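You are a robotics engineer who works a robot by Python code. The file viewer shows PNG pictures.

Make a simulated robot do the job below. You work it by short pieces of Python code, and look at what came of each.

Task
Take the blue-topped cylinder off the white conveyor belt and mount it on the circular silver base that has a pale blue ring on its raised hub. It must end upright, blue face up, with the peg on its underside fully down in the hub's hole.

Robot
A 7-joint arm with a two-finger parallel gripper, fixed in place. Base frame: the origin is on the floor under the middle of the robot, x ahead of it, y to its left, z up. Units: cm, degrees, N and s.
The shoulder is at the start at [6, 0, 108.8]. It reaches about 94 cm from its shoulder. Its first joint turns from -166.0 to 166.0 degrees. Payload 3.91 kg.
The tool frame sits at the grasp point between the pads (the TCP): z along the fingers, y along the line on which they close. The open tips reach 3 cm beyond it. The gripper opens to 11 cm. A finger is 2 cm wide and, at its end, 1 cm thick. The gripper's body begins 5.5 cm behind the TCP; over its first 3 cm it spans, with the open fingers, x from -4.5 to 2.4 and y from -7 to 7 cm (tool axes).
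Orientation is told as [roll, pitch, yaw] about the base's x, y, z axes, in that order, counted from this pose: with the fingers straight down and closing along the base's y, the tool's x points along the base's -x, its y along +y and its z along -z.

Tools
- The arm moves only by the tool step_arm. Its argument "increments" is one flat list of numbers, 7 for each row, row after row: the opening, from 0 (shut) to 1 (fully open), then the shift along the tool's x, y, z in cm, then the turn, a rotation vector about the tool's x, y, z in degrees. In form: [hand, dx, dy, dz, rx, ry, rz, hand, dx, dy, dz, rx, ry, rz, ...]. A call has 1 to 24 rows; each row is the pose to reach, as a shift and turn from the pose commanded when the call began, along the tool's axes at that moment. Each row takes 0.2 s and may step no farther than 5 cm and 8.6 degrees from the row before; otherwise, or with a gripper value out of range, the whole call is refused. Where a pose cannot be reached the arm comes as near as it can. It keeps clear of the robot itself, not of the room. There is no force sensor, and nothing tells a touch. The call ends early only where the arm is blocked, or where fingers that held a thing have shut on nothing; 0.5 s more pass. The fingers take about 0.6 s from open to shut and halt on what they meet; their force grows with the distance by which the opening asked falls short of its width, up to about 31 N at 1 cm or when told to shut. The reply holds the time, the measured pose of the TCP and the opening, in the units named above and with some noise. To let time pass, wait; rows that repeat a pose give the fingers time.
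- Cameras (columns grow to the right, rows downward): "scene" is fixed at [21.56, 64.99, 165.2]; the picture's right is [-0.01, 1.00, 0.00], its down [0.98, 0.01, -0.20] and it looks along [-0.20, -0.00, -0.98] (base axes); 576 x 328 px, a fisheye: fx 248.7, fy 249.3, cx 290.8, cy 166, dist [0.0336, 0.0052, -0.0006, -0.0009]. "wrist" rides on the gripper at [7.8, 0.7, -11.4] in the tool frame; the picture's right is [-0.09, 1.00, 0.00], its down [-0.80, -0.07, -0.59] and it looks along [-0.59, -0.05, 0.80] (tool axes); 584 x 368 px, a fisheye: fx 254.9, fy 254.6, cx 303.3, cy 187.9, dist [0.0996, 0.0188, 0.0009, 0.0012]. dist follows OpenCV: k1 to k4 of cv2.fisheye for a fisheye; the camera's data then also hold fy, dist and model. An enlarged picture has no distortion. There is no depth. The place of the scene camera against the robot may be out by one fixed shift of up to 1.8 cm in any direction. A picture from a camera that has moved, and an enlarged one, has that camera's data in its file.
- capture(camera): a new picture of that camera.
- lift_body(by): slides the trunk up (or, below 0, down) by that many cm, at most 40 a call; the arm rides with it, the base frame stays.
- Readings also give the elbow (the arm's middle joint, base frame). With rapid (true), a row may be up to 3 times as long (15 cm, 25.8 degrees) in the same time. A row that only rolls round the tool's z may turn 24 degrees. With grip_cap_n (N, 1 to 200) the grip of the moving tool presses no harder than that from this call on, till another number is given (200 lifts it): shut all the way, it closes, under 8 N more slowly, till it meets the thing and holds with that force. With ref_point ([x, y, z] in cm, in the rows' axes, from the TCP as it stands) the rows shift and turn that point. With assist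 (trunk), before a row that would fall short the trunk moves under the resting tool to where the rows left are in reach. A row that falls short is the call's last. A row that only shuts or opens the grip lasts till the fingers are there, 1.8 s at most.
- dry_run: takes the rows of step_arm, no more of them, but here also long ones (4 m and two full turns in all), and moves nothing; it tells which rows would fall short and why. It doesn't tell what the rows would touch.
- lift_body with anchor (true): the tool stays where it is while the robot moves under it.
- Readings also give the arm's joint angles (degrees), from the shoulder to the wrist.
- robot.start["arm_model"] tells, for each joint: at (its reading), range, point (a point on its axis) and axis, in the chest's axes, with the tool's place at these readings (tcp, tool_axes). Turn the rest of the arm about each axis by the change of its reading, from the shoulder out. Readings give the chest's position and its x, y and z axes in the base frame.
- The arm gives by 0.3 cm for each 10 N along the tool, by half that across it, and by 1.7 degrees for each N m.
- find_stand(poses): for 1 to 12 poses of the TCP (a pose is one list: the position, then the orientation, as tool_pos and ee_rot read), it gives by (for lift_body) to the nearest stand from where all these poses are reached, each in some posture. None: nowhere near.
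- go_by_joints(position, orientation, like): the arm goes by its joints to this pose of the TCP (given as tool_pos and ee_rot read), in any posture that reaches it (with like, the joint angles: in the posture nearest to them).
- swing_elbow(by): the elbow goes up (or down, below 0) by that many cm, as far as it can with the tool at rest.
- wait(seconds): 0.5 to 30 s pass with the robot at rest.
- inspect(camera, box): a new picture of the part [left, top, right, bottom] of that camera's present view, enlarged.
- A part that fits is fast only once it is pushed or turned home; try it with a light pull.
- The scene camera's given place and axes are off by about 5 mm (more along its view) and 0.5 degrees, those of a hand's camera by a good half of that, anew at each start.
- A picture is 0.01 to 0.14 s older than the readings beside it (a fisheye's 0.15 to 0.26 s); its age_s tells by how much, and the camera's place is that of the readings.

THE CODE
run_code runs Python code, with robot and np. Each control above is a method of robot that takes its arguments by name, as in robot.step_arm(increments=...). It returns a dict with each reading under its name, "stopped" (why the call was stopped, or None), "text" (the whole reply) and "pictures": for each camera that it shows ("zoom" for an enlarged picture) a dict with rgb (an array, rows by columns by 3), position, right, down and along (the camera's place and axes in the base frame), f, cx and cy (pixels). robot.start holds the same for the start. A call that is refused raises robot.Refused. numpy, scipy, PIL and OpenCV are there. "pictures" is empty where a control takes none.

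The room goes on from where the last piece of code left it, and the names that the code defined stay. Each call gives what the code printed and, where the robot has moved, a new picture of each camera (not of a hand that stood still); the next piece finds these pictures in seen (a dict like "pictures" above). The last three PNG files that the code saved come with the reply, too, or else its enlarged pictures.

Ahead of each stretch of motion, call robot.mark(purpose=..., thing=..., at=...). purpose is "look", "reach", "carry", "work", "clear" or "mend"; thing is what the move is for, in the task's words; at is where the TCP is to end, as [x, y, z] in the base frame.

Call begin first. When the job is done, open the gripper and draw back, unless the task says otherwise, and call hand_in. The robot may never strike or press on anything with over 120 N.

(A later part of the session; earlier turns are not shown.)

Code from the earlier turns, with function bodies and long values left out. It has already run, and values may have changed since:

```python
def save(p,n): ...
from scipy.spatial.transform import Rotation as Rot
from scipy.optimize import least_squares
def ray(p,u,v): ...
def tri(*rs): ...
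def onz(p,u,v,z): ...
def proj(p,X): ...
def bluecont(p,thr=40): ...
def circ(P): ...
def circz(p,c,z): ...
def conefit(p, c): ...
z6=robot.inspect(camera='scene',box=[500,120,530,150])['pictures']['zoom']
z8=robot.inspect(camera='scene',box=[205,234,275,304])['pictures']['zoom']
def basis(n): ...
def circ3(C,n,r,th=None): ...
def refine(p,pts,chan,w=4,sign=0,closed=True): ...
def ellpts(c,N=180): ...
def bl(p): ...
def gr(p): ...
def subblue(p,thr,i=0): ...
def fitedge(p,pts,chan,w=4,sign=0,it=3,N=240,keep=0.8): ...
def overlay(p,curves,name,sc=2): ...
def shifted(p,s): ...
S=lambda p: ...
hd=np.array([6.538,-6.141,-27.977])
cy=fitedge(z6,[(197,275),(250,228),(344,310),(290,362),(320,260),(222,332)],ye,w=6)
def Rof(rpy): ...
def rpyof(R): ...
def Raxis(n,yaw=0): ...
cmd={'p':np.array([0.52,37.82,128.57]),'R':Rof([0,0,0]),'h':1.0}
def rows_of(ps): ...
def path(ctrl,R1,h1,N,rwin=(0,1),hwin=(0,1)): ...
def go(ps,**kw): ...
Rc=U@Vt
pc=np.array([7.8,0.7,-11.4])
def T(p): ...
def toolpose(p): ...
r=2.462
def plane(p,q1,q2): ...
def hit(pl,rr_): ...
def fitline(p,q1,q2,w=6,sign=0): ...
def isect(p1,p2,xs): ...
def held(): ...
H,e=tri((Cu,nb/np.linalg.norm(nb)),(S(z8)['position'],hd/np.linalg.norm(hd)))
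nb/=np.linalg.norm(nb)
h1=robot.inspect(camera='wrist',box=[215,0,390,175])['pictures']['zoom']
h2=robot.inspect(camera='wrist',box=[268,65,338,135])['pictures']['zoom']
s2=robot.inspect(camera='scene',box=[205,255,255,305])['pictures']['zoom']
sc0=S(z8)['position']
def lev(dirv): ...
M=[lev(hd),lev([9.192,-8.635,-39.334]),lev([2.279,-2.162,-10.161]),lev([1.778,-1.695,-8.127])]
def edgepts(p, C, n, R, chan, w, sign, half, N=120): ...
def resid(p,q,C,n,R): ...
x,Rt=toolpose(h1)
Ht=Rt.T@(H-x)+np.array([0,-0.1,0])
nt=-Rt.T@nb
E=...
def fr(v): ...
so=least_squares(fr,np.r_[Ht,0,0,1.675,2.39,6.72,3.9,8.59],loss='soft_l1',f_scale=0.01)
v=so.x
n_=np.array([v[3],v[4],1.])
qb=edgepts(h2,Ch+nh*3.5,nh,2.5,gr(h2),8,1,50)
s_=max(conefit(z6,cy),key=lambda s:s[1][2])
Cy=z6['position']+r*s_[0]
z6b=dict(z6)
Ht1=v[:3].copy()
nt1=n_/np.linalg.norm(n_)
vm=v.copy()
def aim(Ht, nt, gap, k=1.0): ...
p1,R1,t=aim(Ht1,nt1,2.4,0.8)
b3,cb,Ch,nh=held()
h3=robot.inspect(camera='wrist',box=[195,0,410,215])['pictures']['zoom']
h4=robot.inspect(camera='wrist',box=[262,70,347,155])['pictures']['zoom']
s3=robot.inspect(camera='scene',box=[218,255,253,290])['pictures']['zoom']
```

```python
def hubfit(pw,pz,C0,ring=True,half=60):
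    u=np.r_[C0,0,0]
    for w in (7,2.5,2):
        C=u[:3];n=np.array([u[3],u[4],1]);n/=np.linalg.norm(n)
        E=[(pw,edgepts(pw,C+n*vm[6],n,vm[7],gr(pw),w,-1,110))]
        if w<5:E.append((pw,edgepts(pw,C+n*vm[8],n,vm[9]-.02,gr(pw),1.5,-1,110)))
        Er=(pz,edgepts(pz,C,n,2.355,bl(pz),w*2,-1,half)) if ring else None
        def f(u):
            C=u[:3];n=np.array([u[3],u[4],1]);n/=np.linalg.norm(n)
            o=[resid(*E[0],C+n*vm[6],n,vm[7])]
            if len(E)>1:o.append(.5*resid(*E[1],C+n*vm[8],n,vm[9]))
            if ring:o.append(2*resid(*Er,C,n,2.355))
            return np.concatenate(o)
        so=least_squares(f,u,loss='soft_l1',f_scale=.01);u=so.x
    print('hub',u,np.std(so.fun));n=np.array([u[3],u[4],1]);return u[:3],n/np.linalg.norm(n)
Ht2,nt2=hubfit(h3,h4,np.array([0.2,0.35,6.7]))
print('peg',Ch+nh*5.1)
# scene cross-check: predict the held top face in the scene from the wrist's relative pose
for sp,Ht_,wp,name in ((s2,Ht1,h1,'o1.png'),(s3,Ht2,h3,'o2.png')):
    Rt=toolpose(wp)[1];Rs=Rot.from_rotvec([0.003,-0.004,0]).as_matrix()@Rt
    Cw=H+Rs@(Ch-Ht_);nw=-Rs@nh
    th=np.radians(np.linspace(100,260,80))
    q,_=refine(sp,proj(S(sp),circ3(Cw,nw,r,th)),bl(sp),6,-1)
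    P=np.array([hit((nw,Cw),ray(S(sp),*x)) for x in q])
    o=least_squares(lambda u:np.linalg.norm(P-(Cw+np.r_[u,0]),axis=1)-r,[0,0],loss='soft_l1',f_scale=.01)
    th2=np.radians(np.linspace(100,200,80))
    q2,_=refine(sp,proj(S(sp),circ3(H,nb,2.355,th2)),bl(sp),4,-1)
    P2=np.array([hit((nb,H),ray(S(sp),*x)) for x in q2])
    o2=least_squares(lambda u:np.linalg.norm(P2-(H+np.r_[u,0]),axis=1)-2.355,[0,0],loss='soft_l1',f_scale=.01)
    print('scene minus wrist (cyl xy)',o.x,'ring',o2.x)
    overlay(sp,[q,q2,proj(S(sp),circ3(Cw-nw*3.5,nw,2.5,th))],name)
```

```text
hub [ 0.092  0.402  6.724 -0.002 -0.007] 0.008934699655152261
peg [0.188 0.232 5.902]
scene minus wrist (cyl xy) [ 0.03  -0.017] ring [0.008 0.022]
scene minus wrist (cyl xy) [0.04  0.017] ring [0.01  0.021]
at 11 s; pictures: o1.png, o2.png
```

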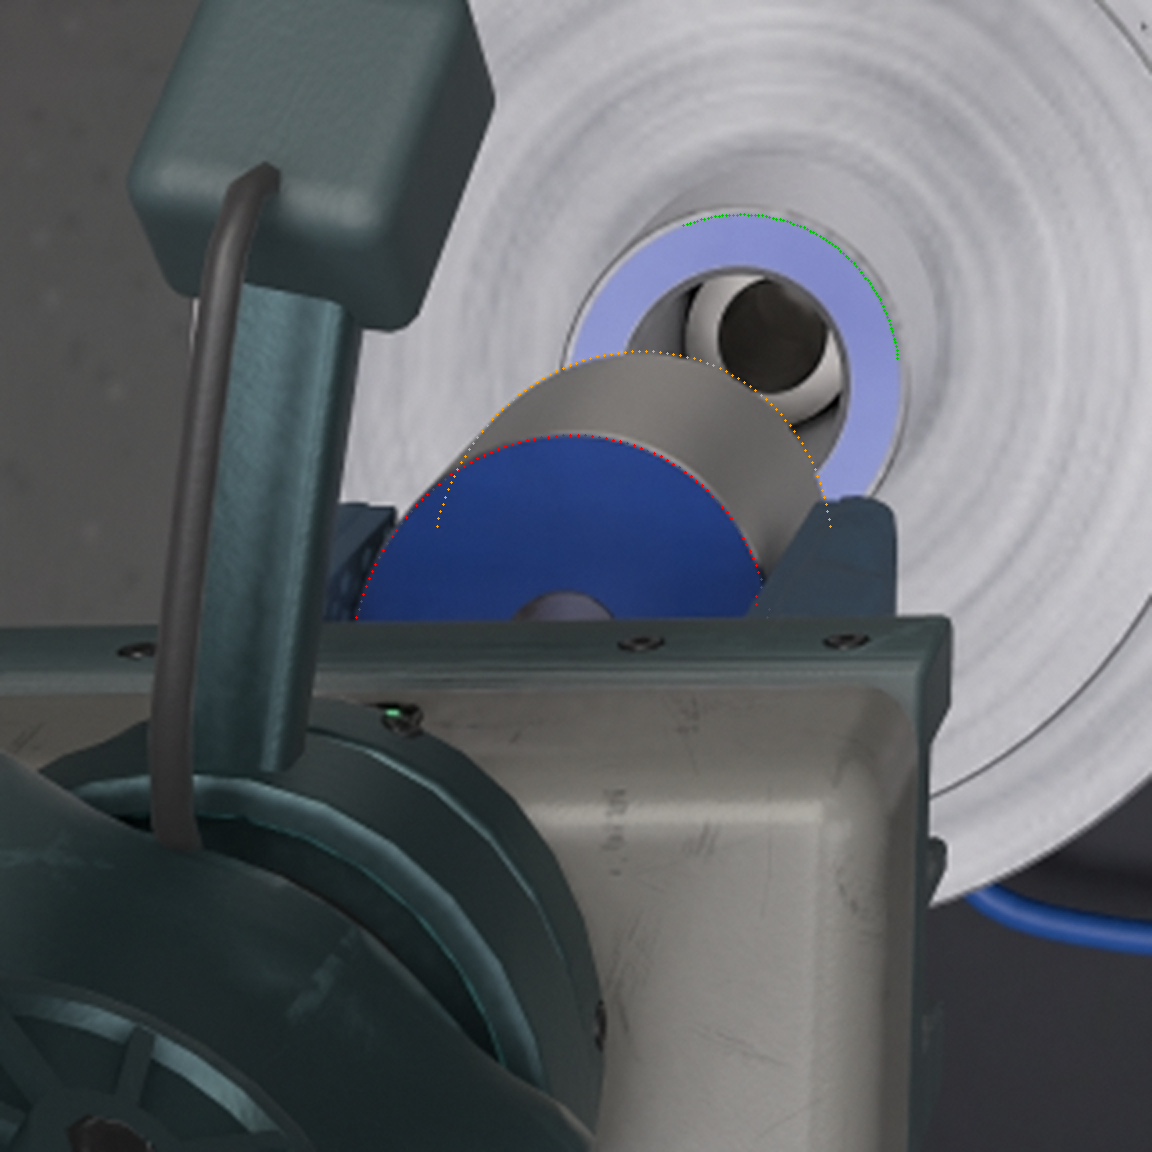

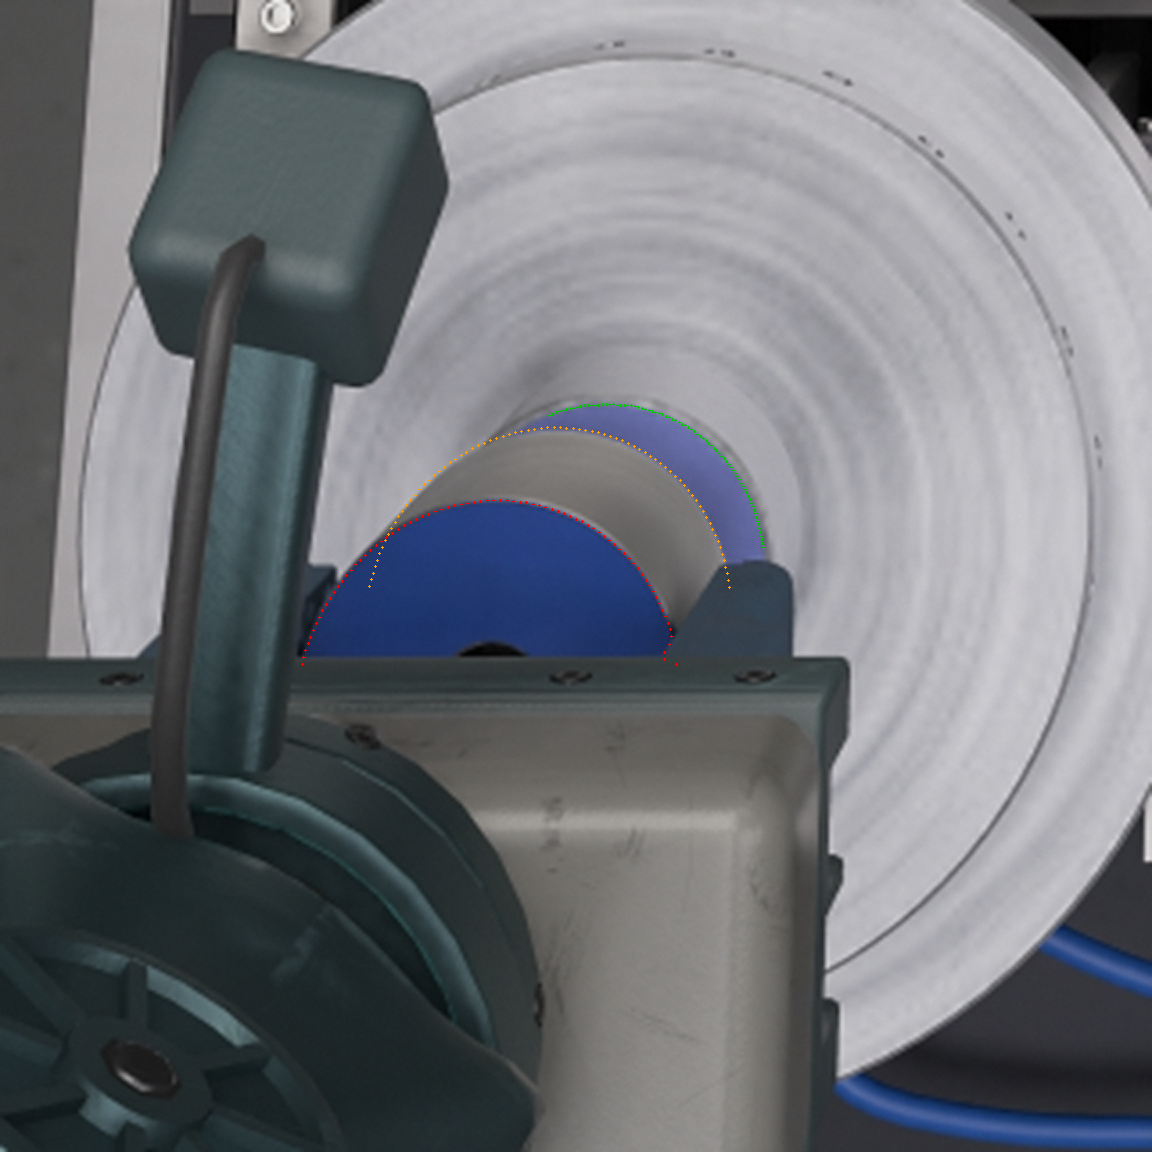

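```python
p2,R2,t=aim(Ht2+np.array([0.015,0,0]),nt2,1.3,0.5);print(t)
robot.mark(purpose='carry',thing='blue-topped cylinder',at=[float(x) for x in p2])
r5=go(path([p2+nb*0.95,p2+nb*0.7,p2],R2,0.0,6,rwin=(0,0.5)))
b4,cb,Ch,nh=held();print(Ch,nh)
h5=robot.inspect(camera='wrist',box=[195,0,410,215])['pictures']['zoom']
h6=robot.inspect(camera='wrist',box=[262,70,347,155])['pictures']['zoom']
s4=robot.inspect(camera='scene',box=[218,255,253,290])['pictures']['zoom']
Ht3,nt3=hubfit(h5,h6,np.array([0.18,0.25,5.6]),half=35);print('peg',Ch+nh*5.1)
```

```text
[-0.093  0.194  1.121]
time_s: 12.2
tool_pos: [35.64, 51.13, 105.23]
ee_rot: [-1.9, 2.6, -0.1]
width: 4.92
joint angles: [-58.2, 38.3, 2.0, 75.2, 0.1, 69.4, 59.7]
elbow: [19.65, 22.54, 135.97]
joints allow a turn about the tool's z of: [140.0, -260.0]
trunk travel left (down, up): [-53.3, 7.7]
chest position: [-0.09, 0.07, 108.76]
chest axes: [[1.0, 0.0, -0.0001], [0.0, 1.0, -0.0004], [0.0001, 0.0004, 1.0]]
stopped None cmd [ 35.648  51.106 105.187] [-1.938  2.662 -0.017]
[0.215 0.22  0.806] [-0.006  0.002  1.   ]
hub [ 0.144  0.287  5.863 -0.006 -0.002] 0.007344789584013441
peg [0.184 0.23  5.906]
at 12 s; pictures: scene, wrist, 042_zoom.png, 043_zoom.png, 044_zoom.png
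```

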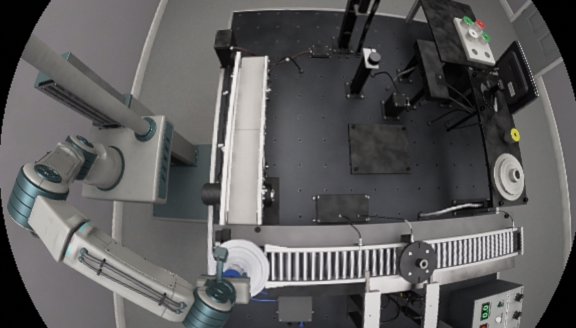

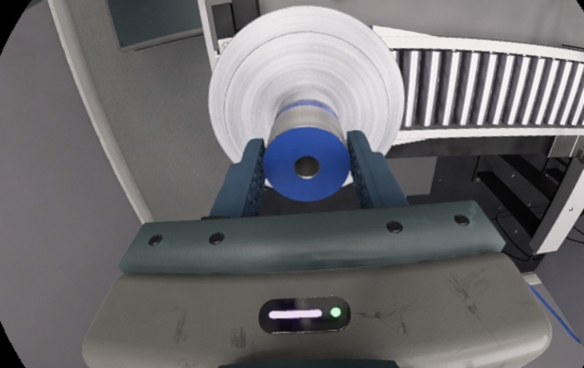

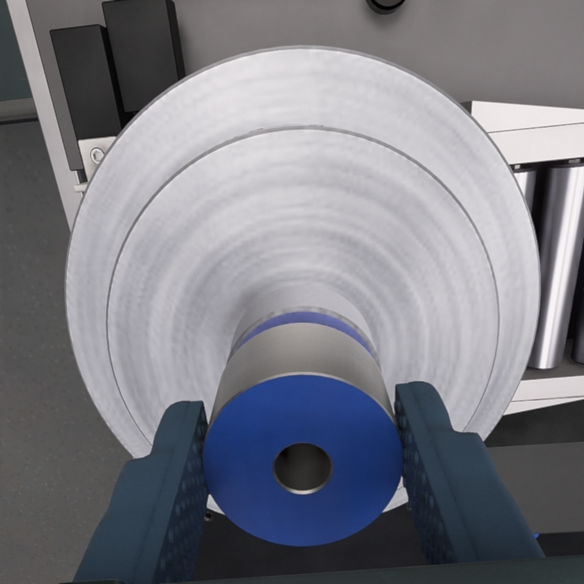

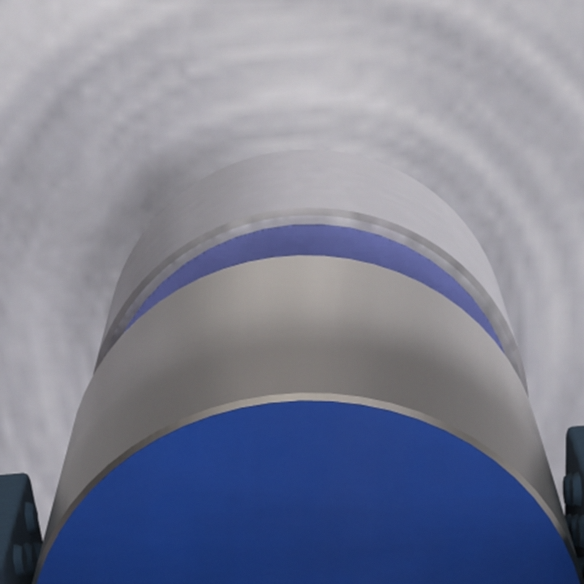

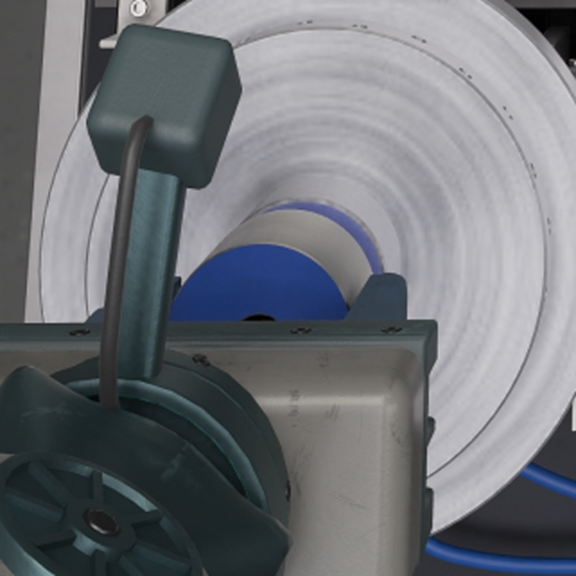

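```python
def check(z,ring=True):
    global Ch,nh,hw,hz,sz
    b,cb,Ch,nh=held();print('held',Ch,nh)
    hw=robot.inspect(camera='wrist',box=[195,0,410,215])['pictures']['zoom']
    hz=robot.inspect(camera='wrist',box=[262,70,347,155])['pictures']['zoom']
    sz=robot.inspect(camera='scene',box=[218,255,253,290])['pictures']['zoom']
    # coarse search for depth by edge strength
    best=max(np.arange(z[0],z[1],.1),key=lambda zz:sum(refine(T(hw),proj(T(hw),circ3(np.array([.17,.24,zz+d]),[0,0,1],R,np.radians(np.linspace(-110,110,50)))),gr(hw),1.5,-1)[1].sum() for d,R in ((vm[6],vm[7]),)))
    Ht,nt=hubfit(hw,hz,np.array([.17,.24,best]),ring=(best-Ch[2]-3.5>0.8),half=30)
    print('shoulder',Ch+nh*3.5,'gap',Ht[2]-Ch[2]-3.5,'tool',toolpose(hw)[0]);return Ht,nt
p3=cmd['p']+cmd['R']@np.array([-0.035,0.055,0.7])
robot.mark(purpose='work',thing='blue-topped cylinder',at=[float(x) for x in p3])
r6=go(path([p3+nb*0.55,p3],cmd['R'],0.0,4))
Ht4,nt4=check((4.6,6.1))
```

```text
time_s: 13.5
tool_pos: [35.53, 51.22, 104.42]
ee_rot: [-1.9, 2.5, -0.1]
width: 4.92
joint angles: [-58.3, 38.8, 2.0, 75.8, 0.0, 68.4, 59.8]
elbow: [19.98, 22.84, 136.29]
joints allow a turn about the tool's z of: [140.0, -260.0]
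trunk travel left (down, up): [-53.3, 7.7]
chest position: [-0.09, 0.08, 108.77]
chest axes: [[1.0, 0.0, -0.0001], [0.0, 1.0, -0.0005], [0.0001, 0.0005, 1.0]]
stopped None cmd [ 35.651  51.137 104.485] [-1.938  2.662 -0.017]
held [0.214 0.221 0.809] [-0.006  0.002  1.   ]
hub [ 0.213  0.213  4.983 -0.002 -0.002] 0.007938443553132928
shoulder [0.192 0.229 4.309] gap 0.6734448435598059 tool [ 35.586  51.183 104.495]
at 13 s; pictures: scene, wrist, 048_zoom.png, 049_zoom.png, 050_zoom.png
```

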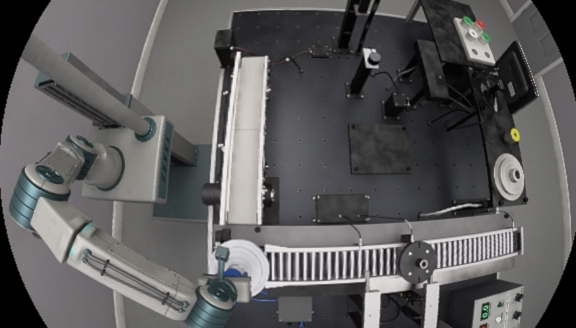

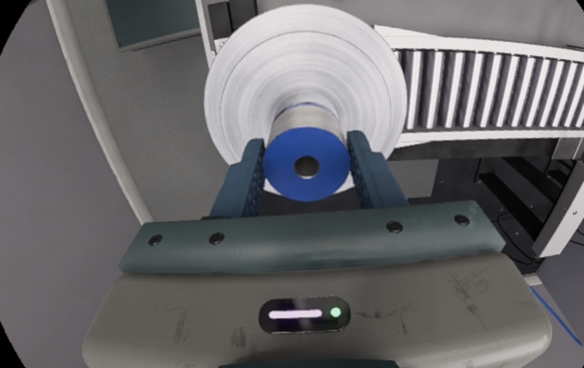

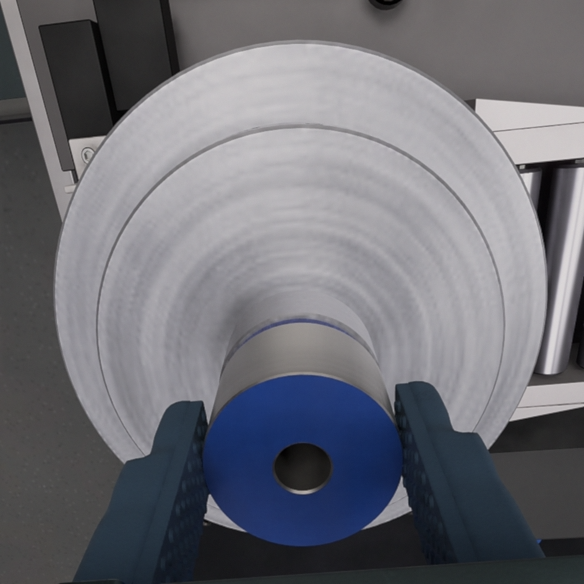

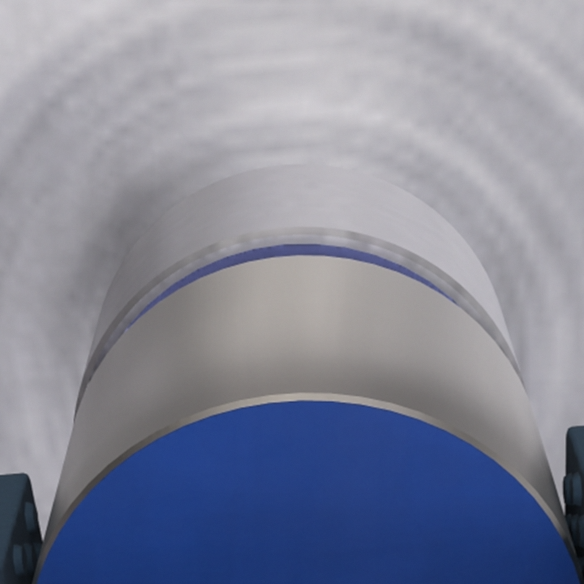

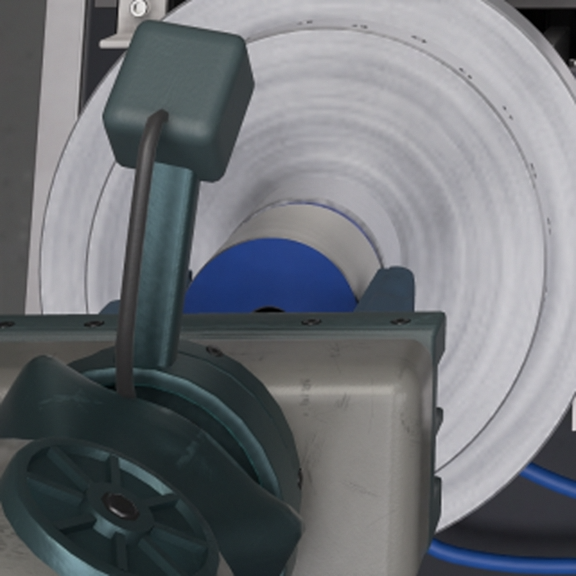

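```python
p4=cmd['p']-nb*1.2
robot.mark(purpose='work',thing='blue-topped cylinder',at=[float(x) for x in p4])
r7=go(path([p4],cmd['R'],0.0,5))
Ht5,nt5=check((3.6,5.2))
```

```text
time_s: 14.7
tool_pos: [35.59, 51.16, 103.95]
ee_rot: [-1.7, 2.4, 0.1]
width: 4.93
joint angles: [-58.3, 39.2, 1.9, 76.0, 0.0, 67.6, 59.9]
elbow: [19.88, 22.91, 135.82]
joints allow a turn about the tool's z of: [140.0, -260.0]
trunk travel left (down, up): [-53.3, 7.7]
chest position: [-0.14, -0.0, 108.78]
chest axes: [[1.0, 0.0001, 0.0004], [-0.0001, 1.0, 0.0004], [-0.0004, -0.0004, 1.0]]
stopped None cmd [ 35.606  51.106 103.286] [-1.938  2.662 -0.017]
held [0.221 0.222 0.805] [-0.006  0.002  1.   ]
hub [ 0.149  0.146  4.341 -0.    -0.001] 0.007862889042122383
shoulder [0.201 0.229 4.305] gap 0.035250719582878176 tool [ 35.558  51.267 103.932]
at 15 s; pictures: scene, wrist, 054_zoom.png, 055_zoom.png, 056_zoom.png
```

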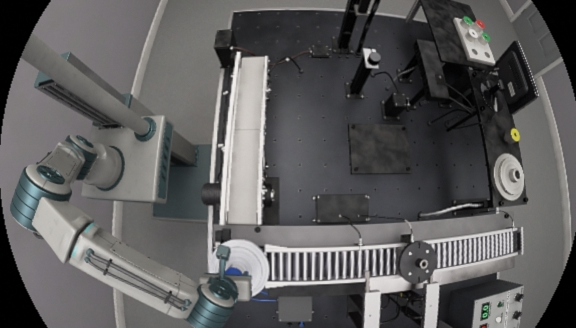

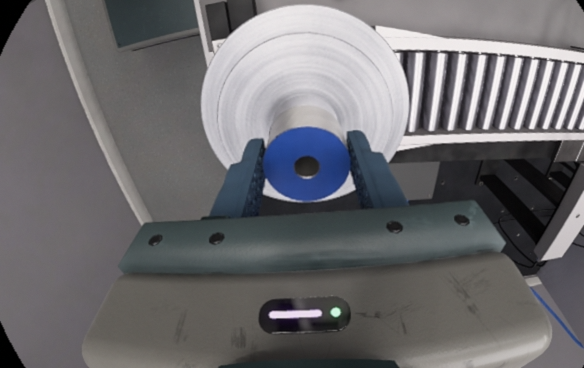

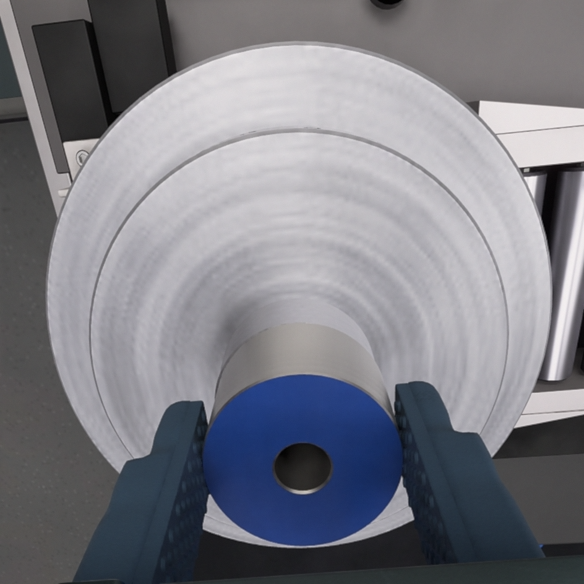

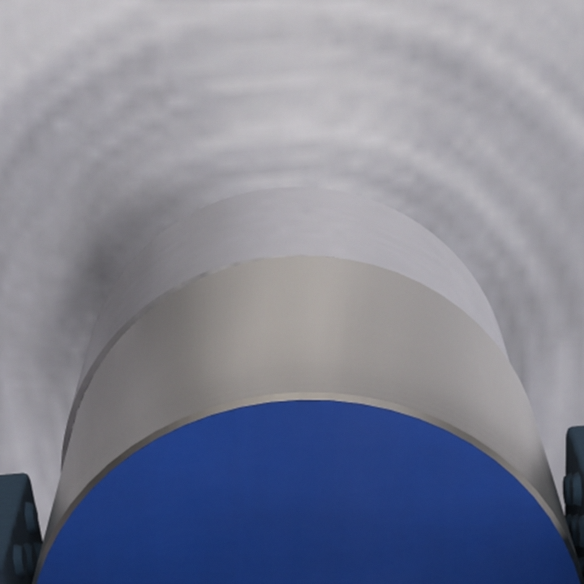

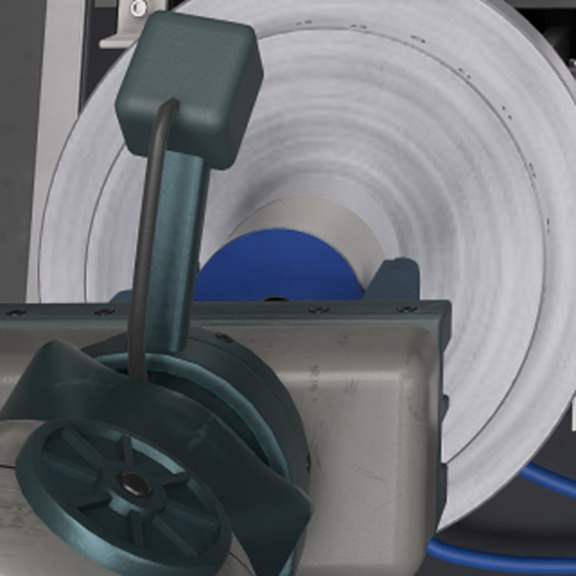

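```python
p5=p3-nb*0.33
robot.mark(purpose='work',thing='blue-topped cylinder',at=[float(x) for x in p5])
r8=go(path([p5],cmd['R'],0.0,3))
Ht6,nt6=check((3.9,5.2))
```

```text
time_s: 15.7
tool_pos: [35.59, 51.09, 104.04]
ee_rot: [-1.9, 2.6, 0.0]
width: 4.98
joint angles: [-58.2, 38.9, 2.0, 76.1, 0.0, 67.9, 59.8]
elbow: [19.5, 22.6, 136.13]
joints allow a turn about the tool's z of: [140.0, -260.0]
trunk travel left (down, up): [-53.3, 7.7]
chest position: [-0.09, 0.07, 108.76]
chest axes: [[1.0, -0.0001, -0.0001], [0.0001, 1.0, -0.0003], [0.0001, 0.0003, 1.0]]
stopped None cmd [ 35.638  51.129 104.155] [-1.938  2.662 -0.017]
held [0.22  0.223 0.803] [-0.006  0.001  1.   ]
hub [ 0.156  0.127  4.434 -0.003 -0.001] 0.007903057128796177
shoulder [0.199 0.225 4.303] gap 0.1302531234285862 tool [ 35.704  51.233 104.205]
at 16 s; pictures: scene, wrist, 060_zoom.png, 061_zoom.png, 062_zoom.png
```

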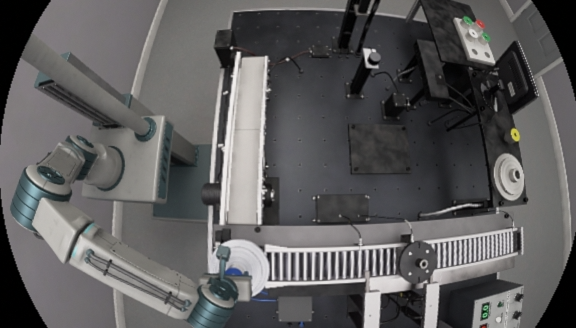

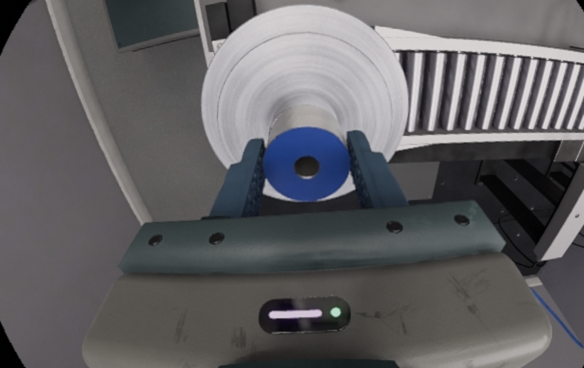

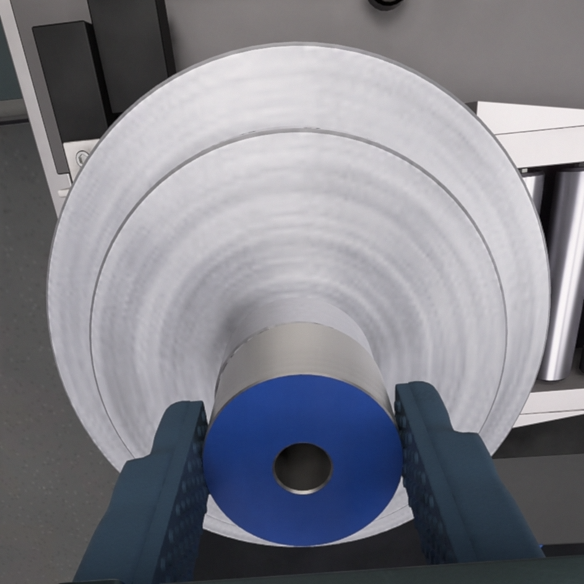

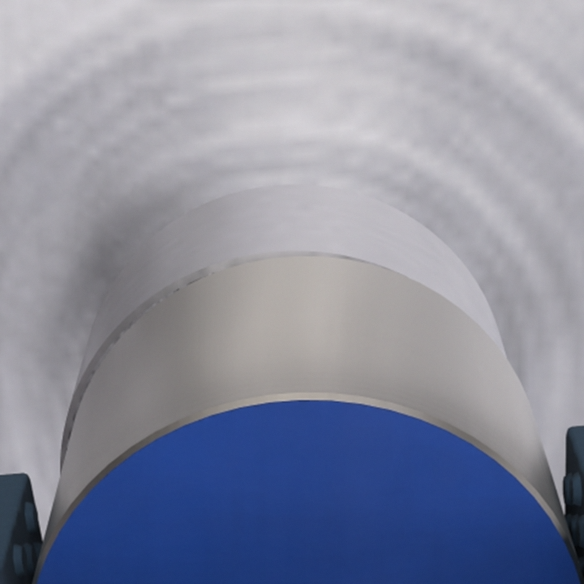

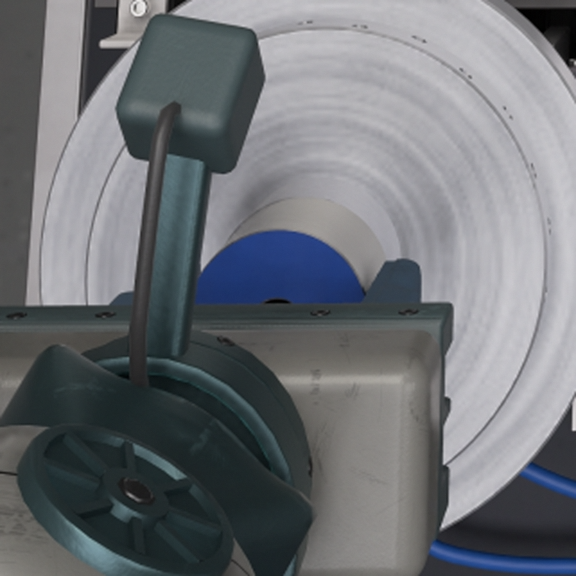

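```python
p6=p3-nb*1.55+cmd['R']@np.array([-0.04,-0.09,0])
robot.mark(purpose='work',thing='blue-topped cylinder',at=[float(x) for x in p6])
r9=go(path([p6+nb*1.22,p6+nb*1.1,p6],cmd['R'],0.0,5))
Ht7,nt7=check((3.6,5.0))
```

```text
time_s: 16.9
tool_pos: [35.6, 51.04, 103.81]
ee_rot: [-1.4, 2.4, 0.0]
width: 4.96
joint angles: [-58.1, 38.9, 2.0, 76.6, 0.1, 67.1, 59.7]
elbow: [19.82, 22.81, 135.94]
joints allow a turn about the tool's z of: [140.0, -260.0]
trunk travel left (down, up): [-53.3, 7.7]
chest position: [-0.13, -0.08, 108.69]
chest axes: [[1.0, 0.0001, 0.0007], [-0.0001, 1.0, 0.0007], [-0.0007, -0.0007, 1.0]]
stopped None cmd [ 35.633  51.007 102.938] [-1.938  2.662 -0.017]
held [0.22  0.228 0.792] [-0.006 -0.003  1.   ]
hub [ 0.17   0.25   4.323 -0.    -0.007] 0.00784719397187973
shoulder [0.198 0.217 4.292] gap 0.031154319072404846 tool [ 35.597  51.108 103.821]
at 17 s; pictures: scene, wrist, 066_zoom.png, 067_zoom.png, 068_zoom.png
```

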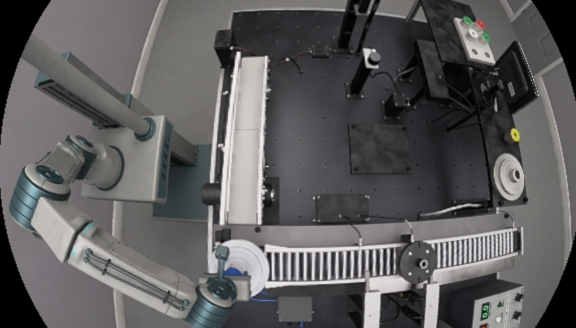

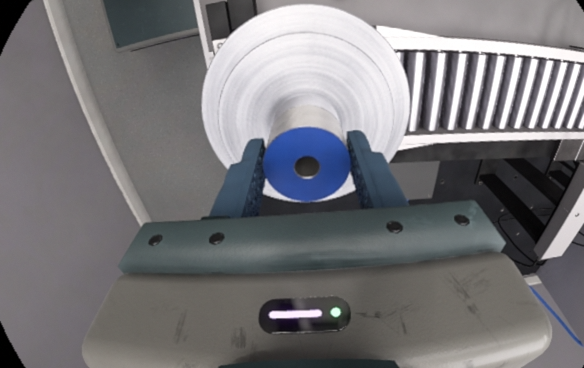

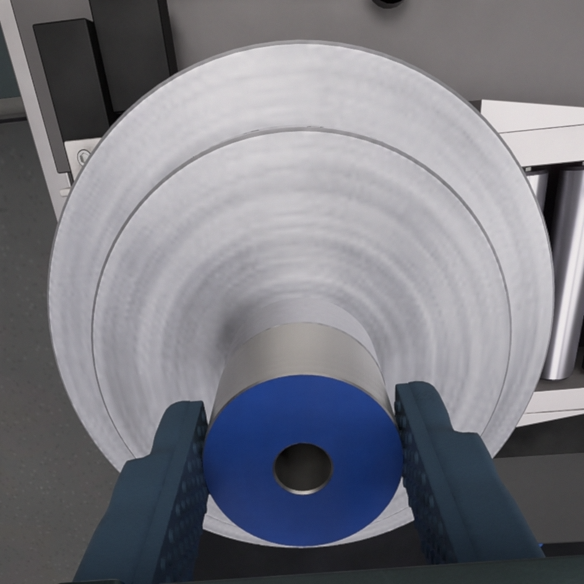

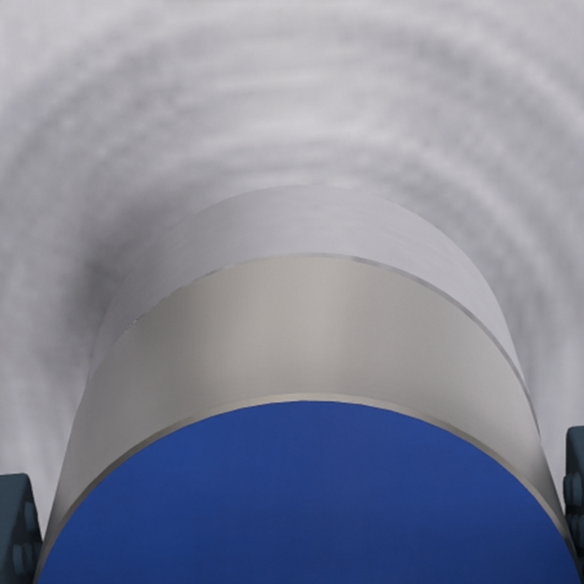

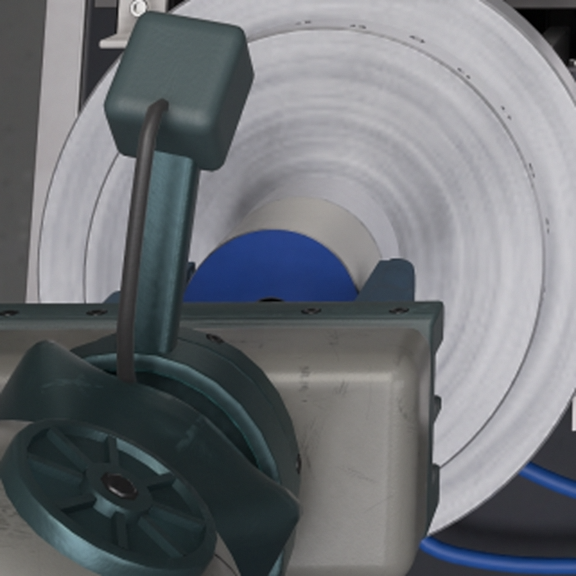

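```python
p7=p6+nb*0.7;p8=p7+nb*13
robot.mark(purpose='clear',thing='blue-topped cylinder',at=[float(x) for x in p8])
R_=cmd['R']
ps=[(0.0,p7,R_),(0.8,p7,R_)]+[(0.8,p7+(p8-p7)*(3*u*u-2*u**3),R_) for u in np.arange(1,8)/7]
r10=go(ps)
e1=robot.inspect(camera='wrist',box=[225,0,380,155])['pictures']['zoom']
e2=robot.inspect(camera='wrist',box=[262,55,342,135])['pictures']['zoom']
e3=robot.inspect(camera='scene',box=[218,255,253,290])['pictures']['zoom']
so=max(conefit(T(e2),subblue(e2,40)),key=lambda s:s[1][2]);Cf=pc+r*so[0];print('top',Cf,so[1])
Hf,nf=hubfit(e1,e2,Cf+so[1]*3.53,ring=False);print('top above ring',Hf-Cf)
```

```text
time_s: 19.5
tool_pos: [36.19, 51.59, 116.61]
ee_rot: [-2.0, 2.9, -0.1]
width: 8.85
joint angles: [-57.8, 36.4, 2.3, 59.9, 0.1, 86.9, 59.7]
elbow: [19.54, 21.62, 136.93]
joints allow a turn about the tool's z of: [120.0, -250.0]
trunk travel left (down, up): [-53.3, 7.7]
chest position: [0.05, 0.01, 108.73]
chest axes: [[1.0, 0.0, -0.0001], [0.0, 1.0, -0.0002], [0.0001, 0.0002, 1.0]]
stopped None cmd [ 36.14   51.363 116.624] [-1.938  2.662 -0.017]
top [ 0.148  0.289 13.219] [-0.013  0.004  1.   ]
hub [ 0.072  0.322 16.805 -0.006  0.003] 0.007269226152102468
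top above ring [-0.075  0.033  3.587]
at 20 s; pictures: scene, wrist, 071_zoom.png, 072_zoom.png, 073_zoom.png
```

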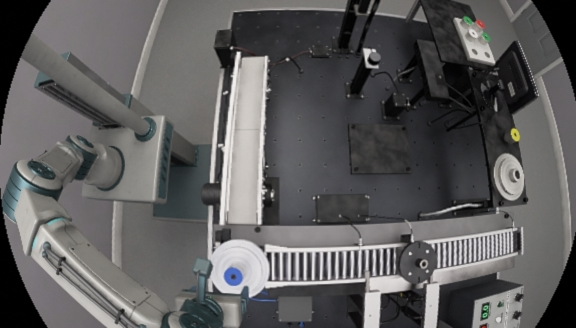

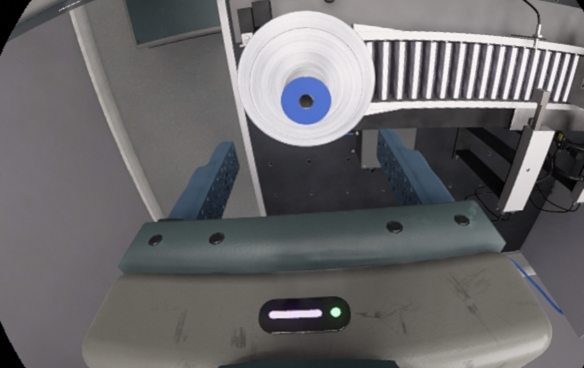

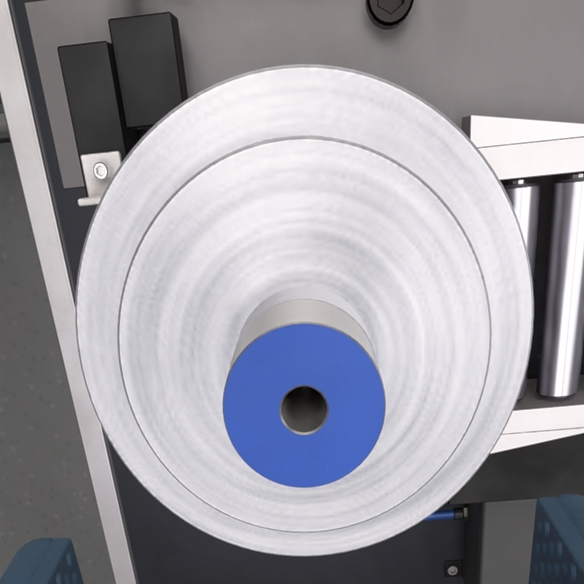

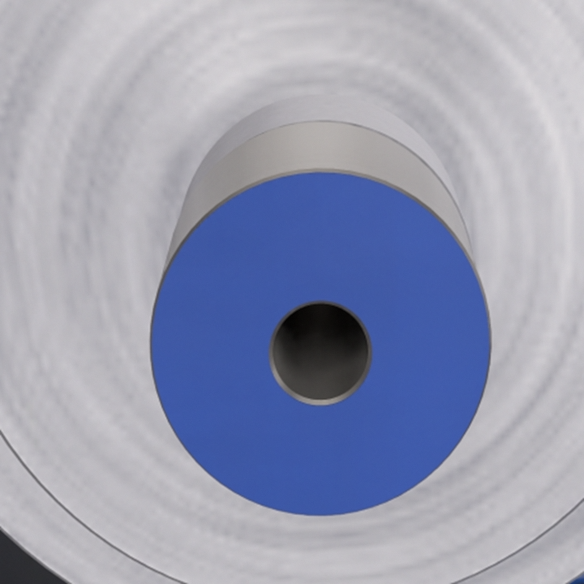

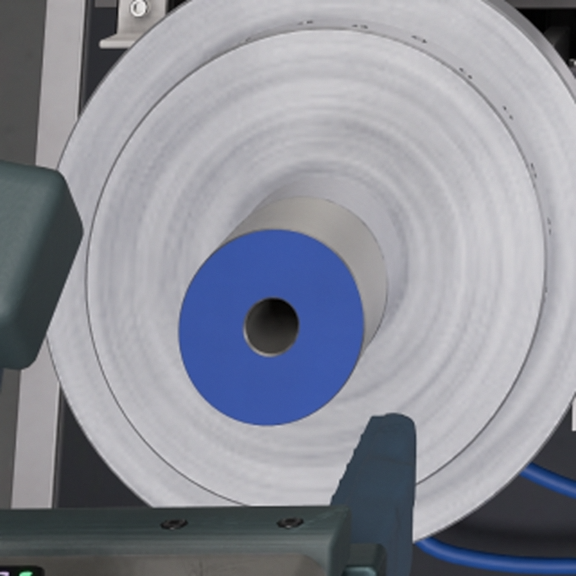

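Request:
hand_in()

```text
Handed in.
```

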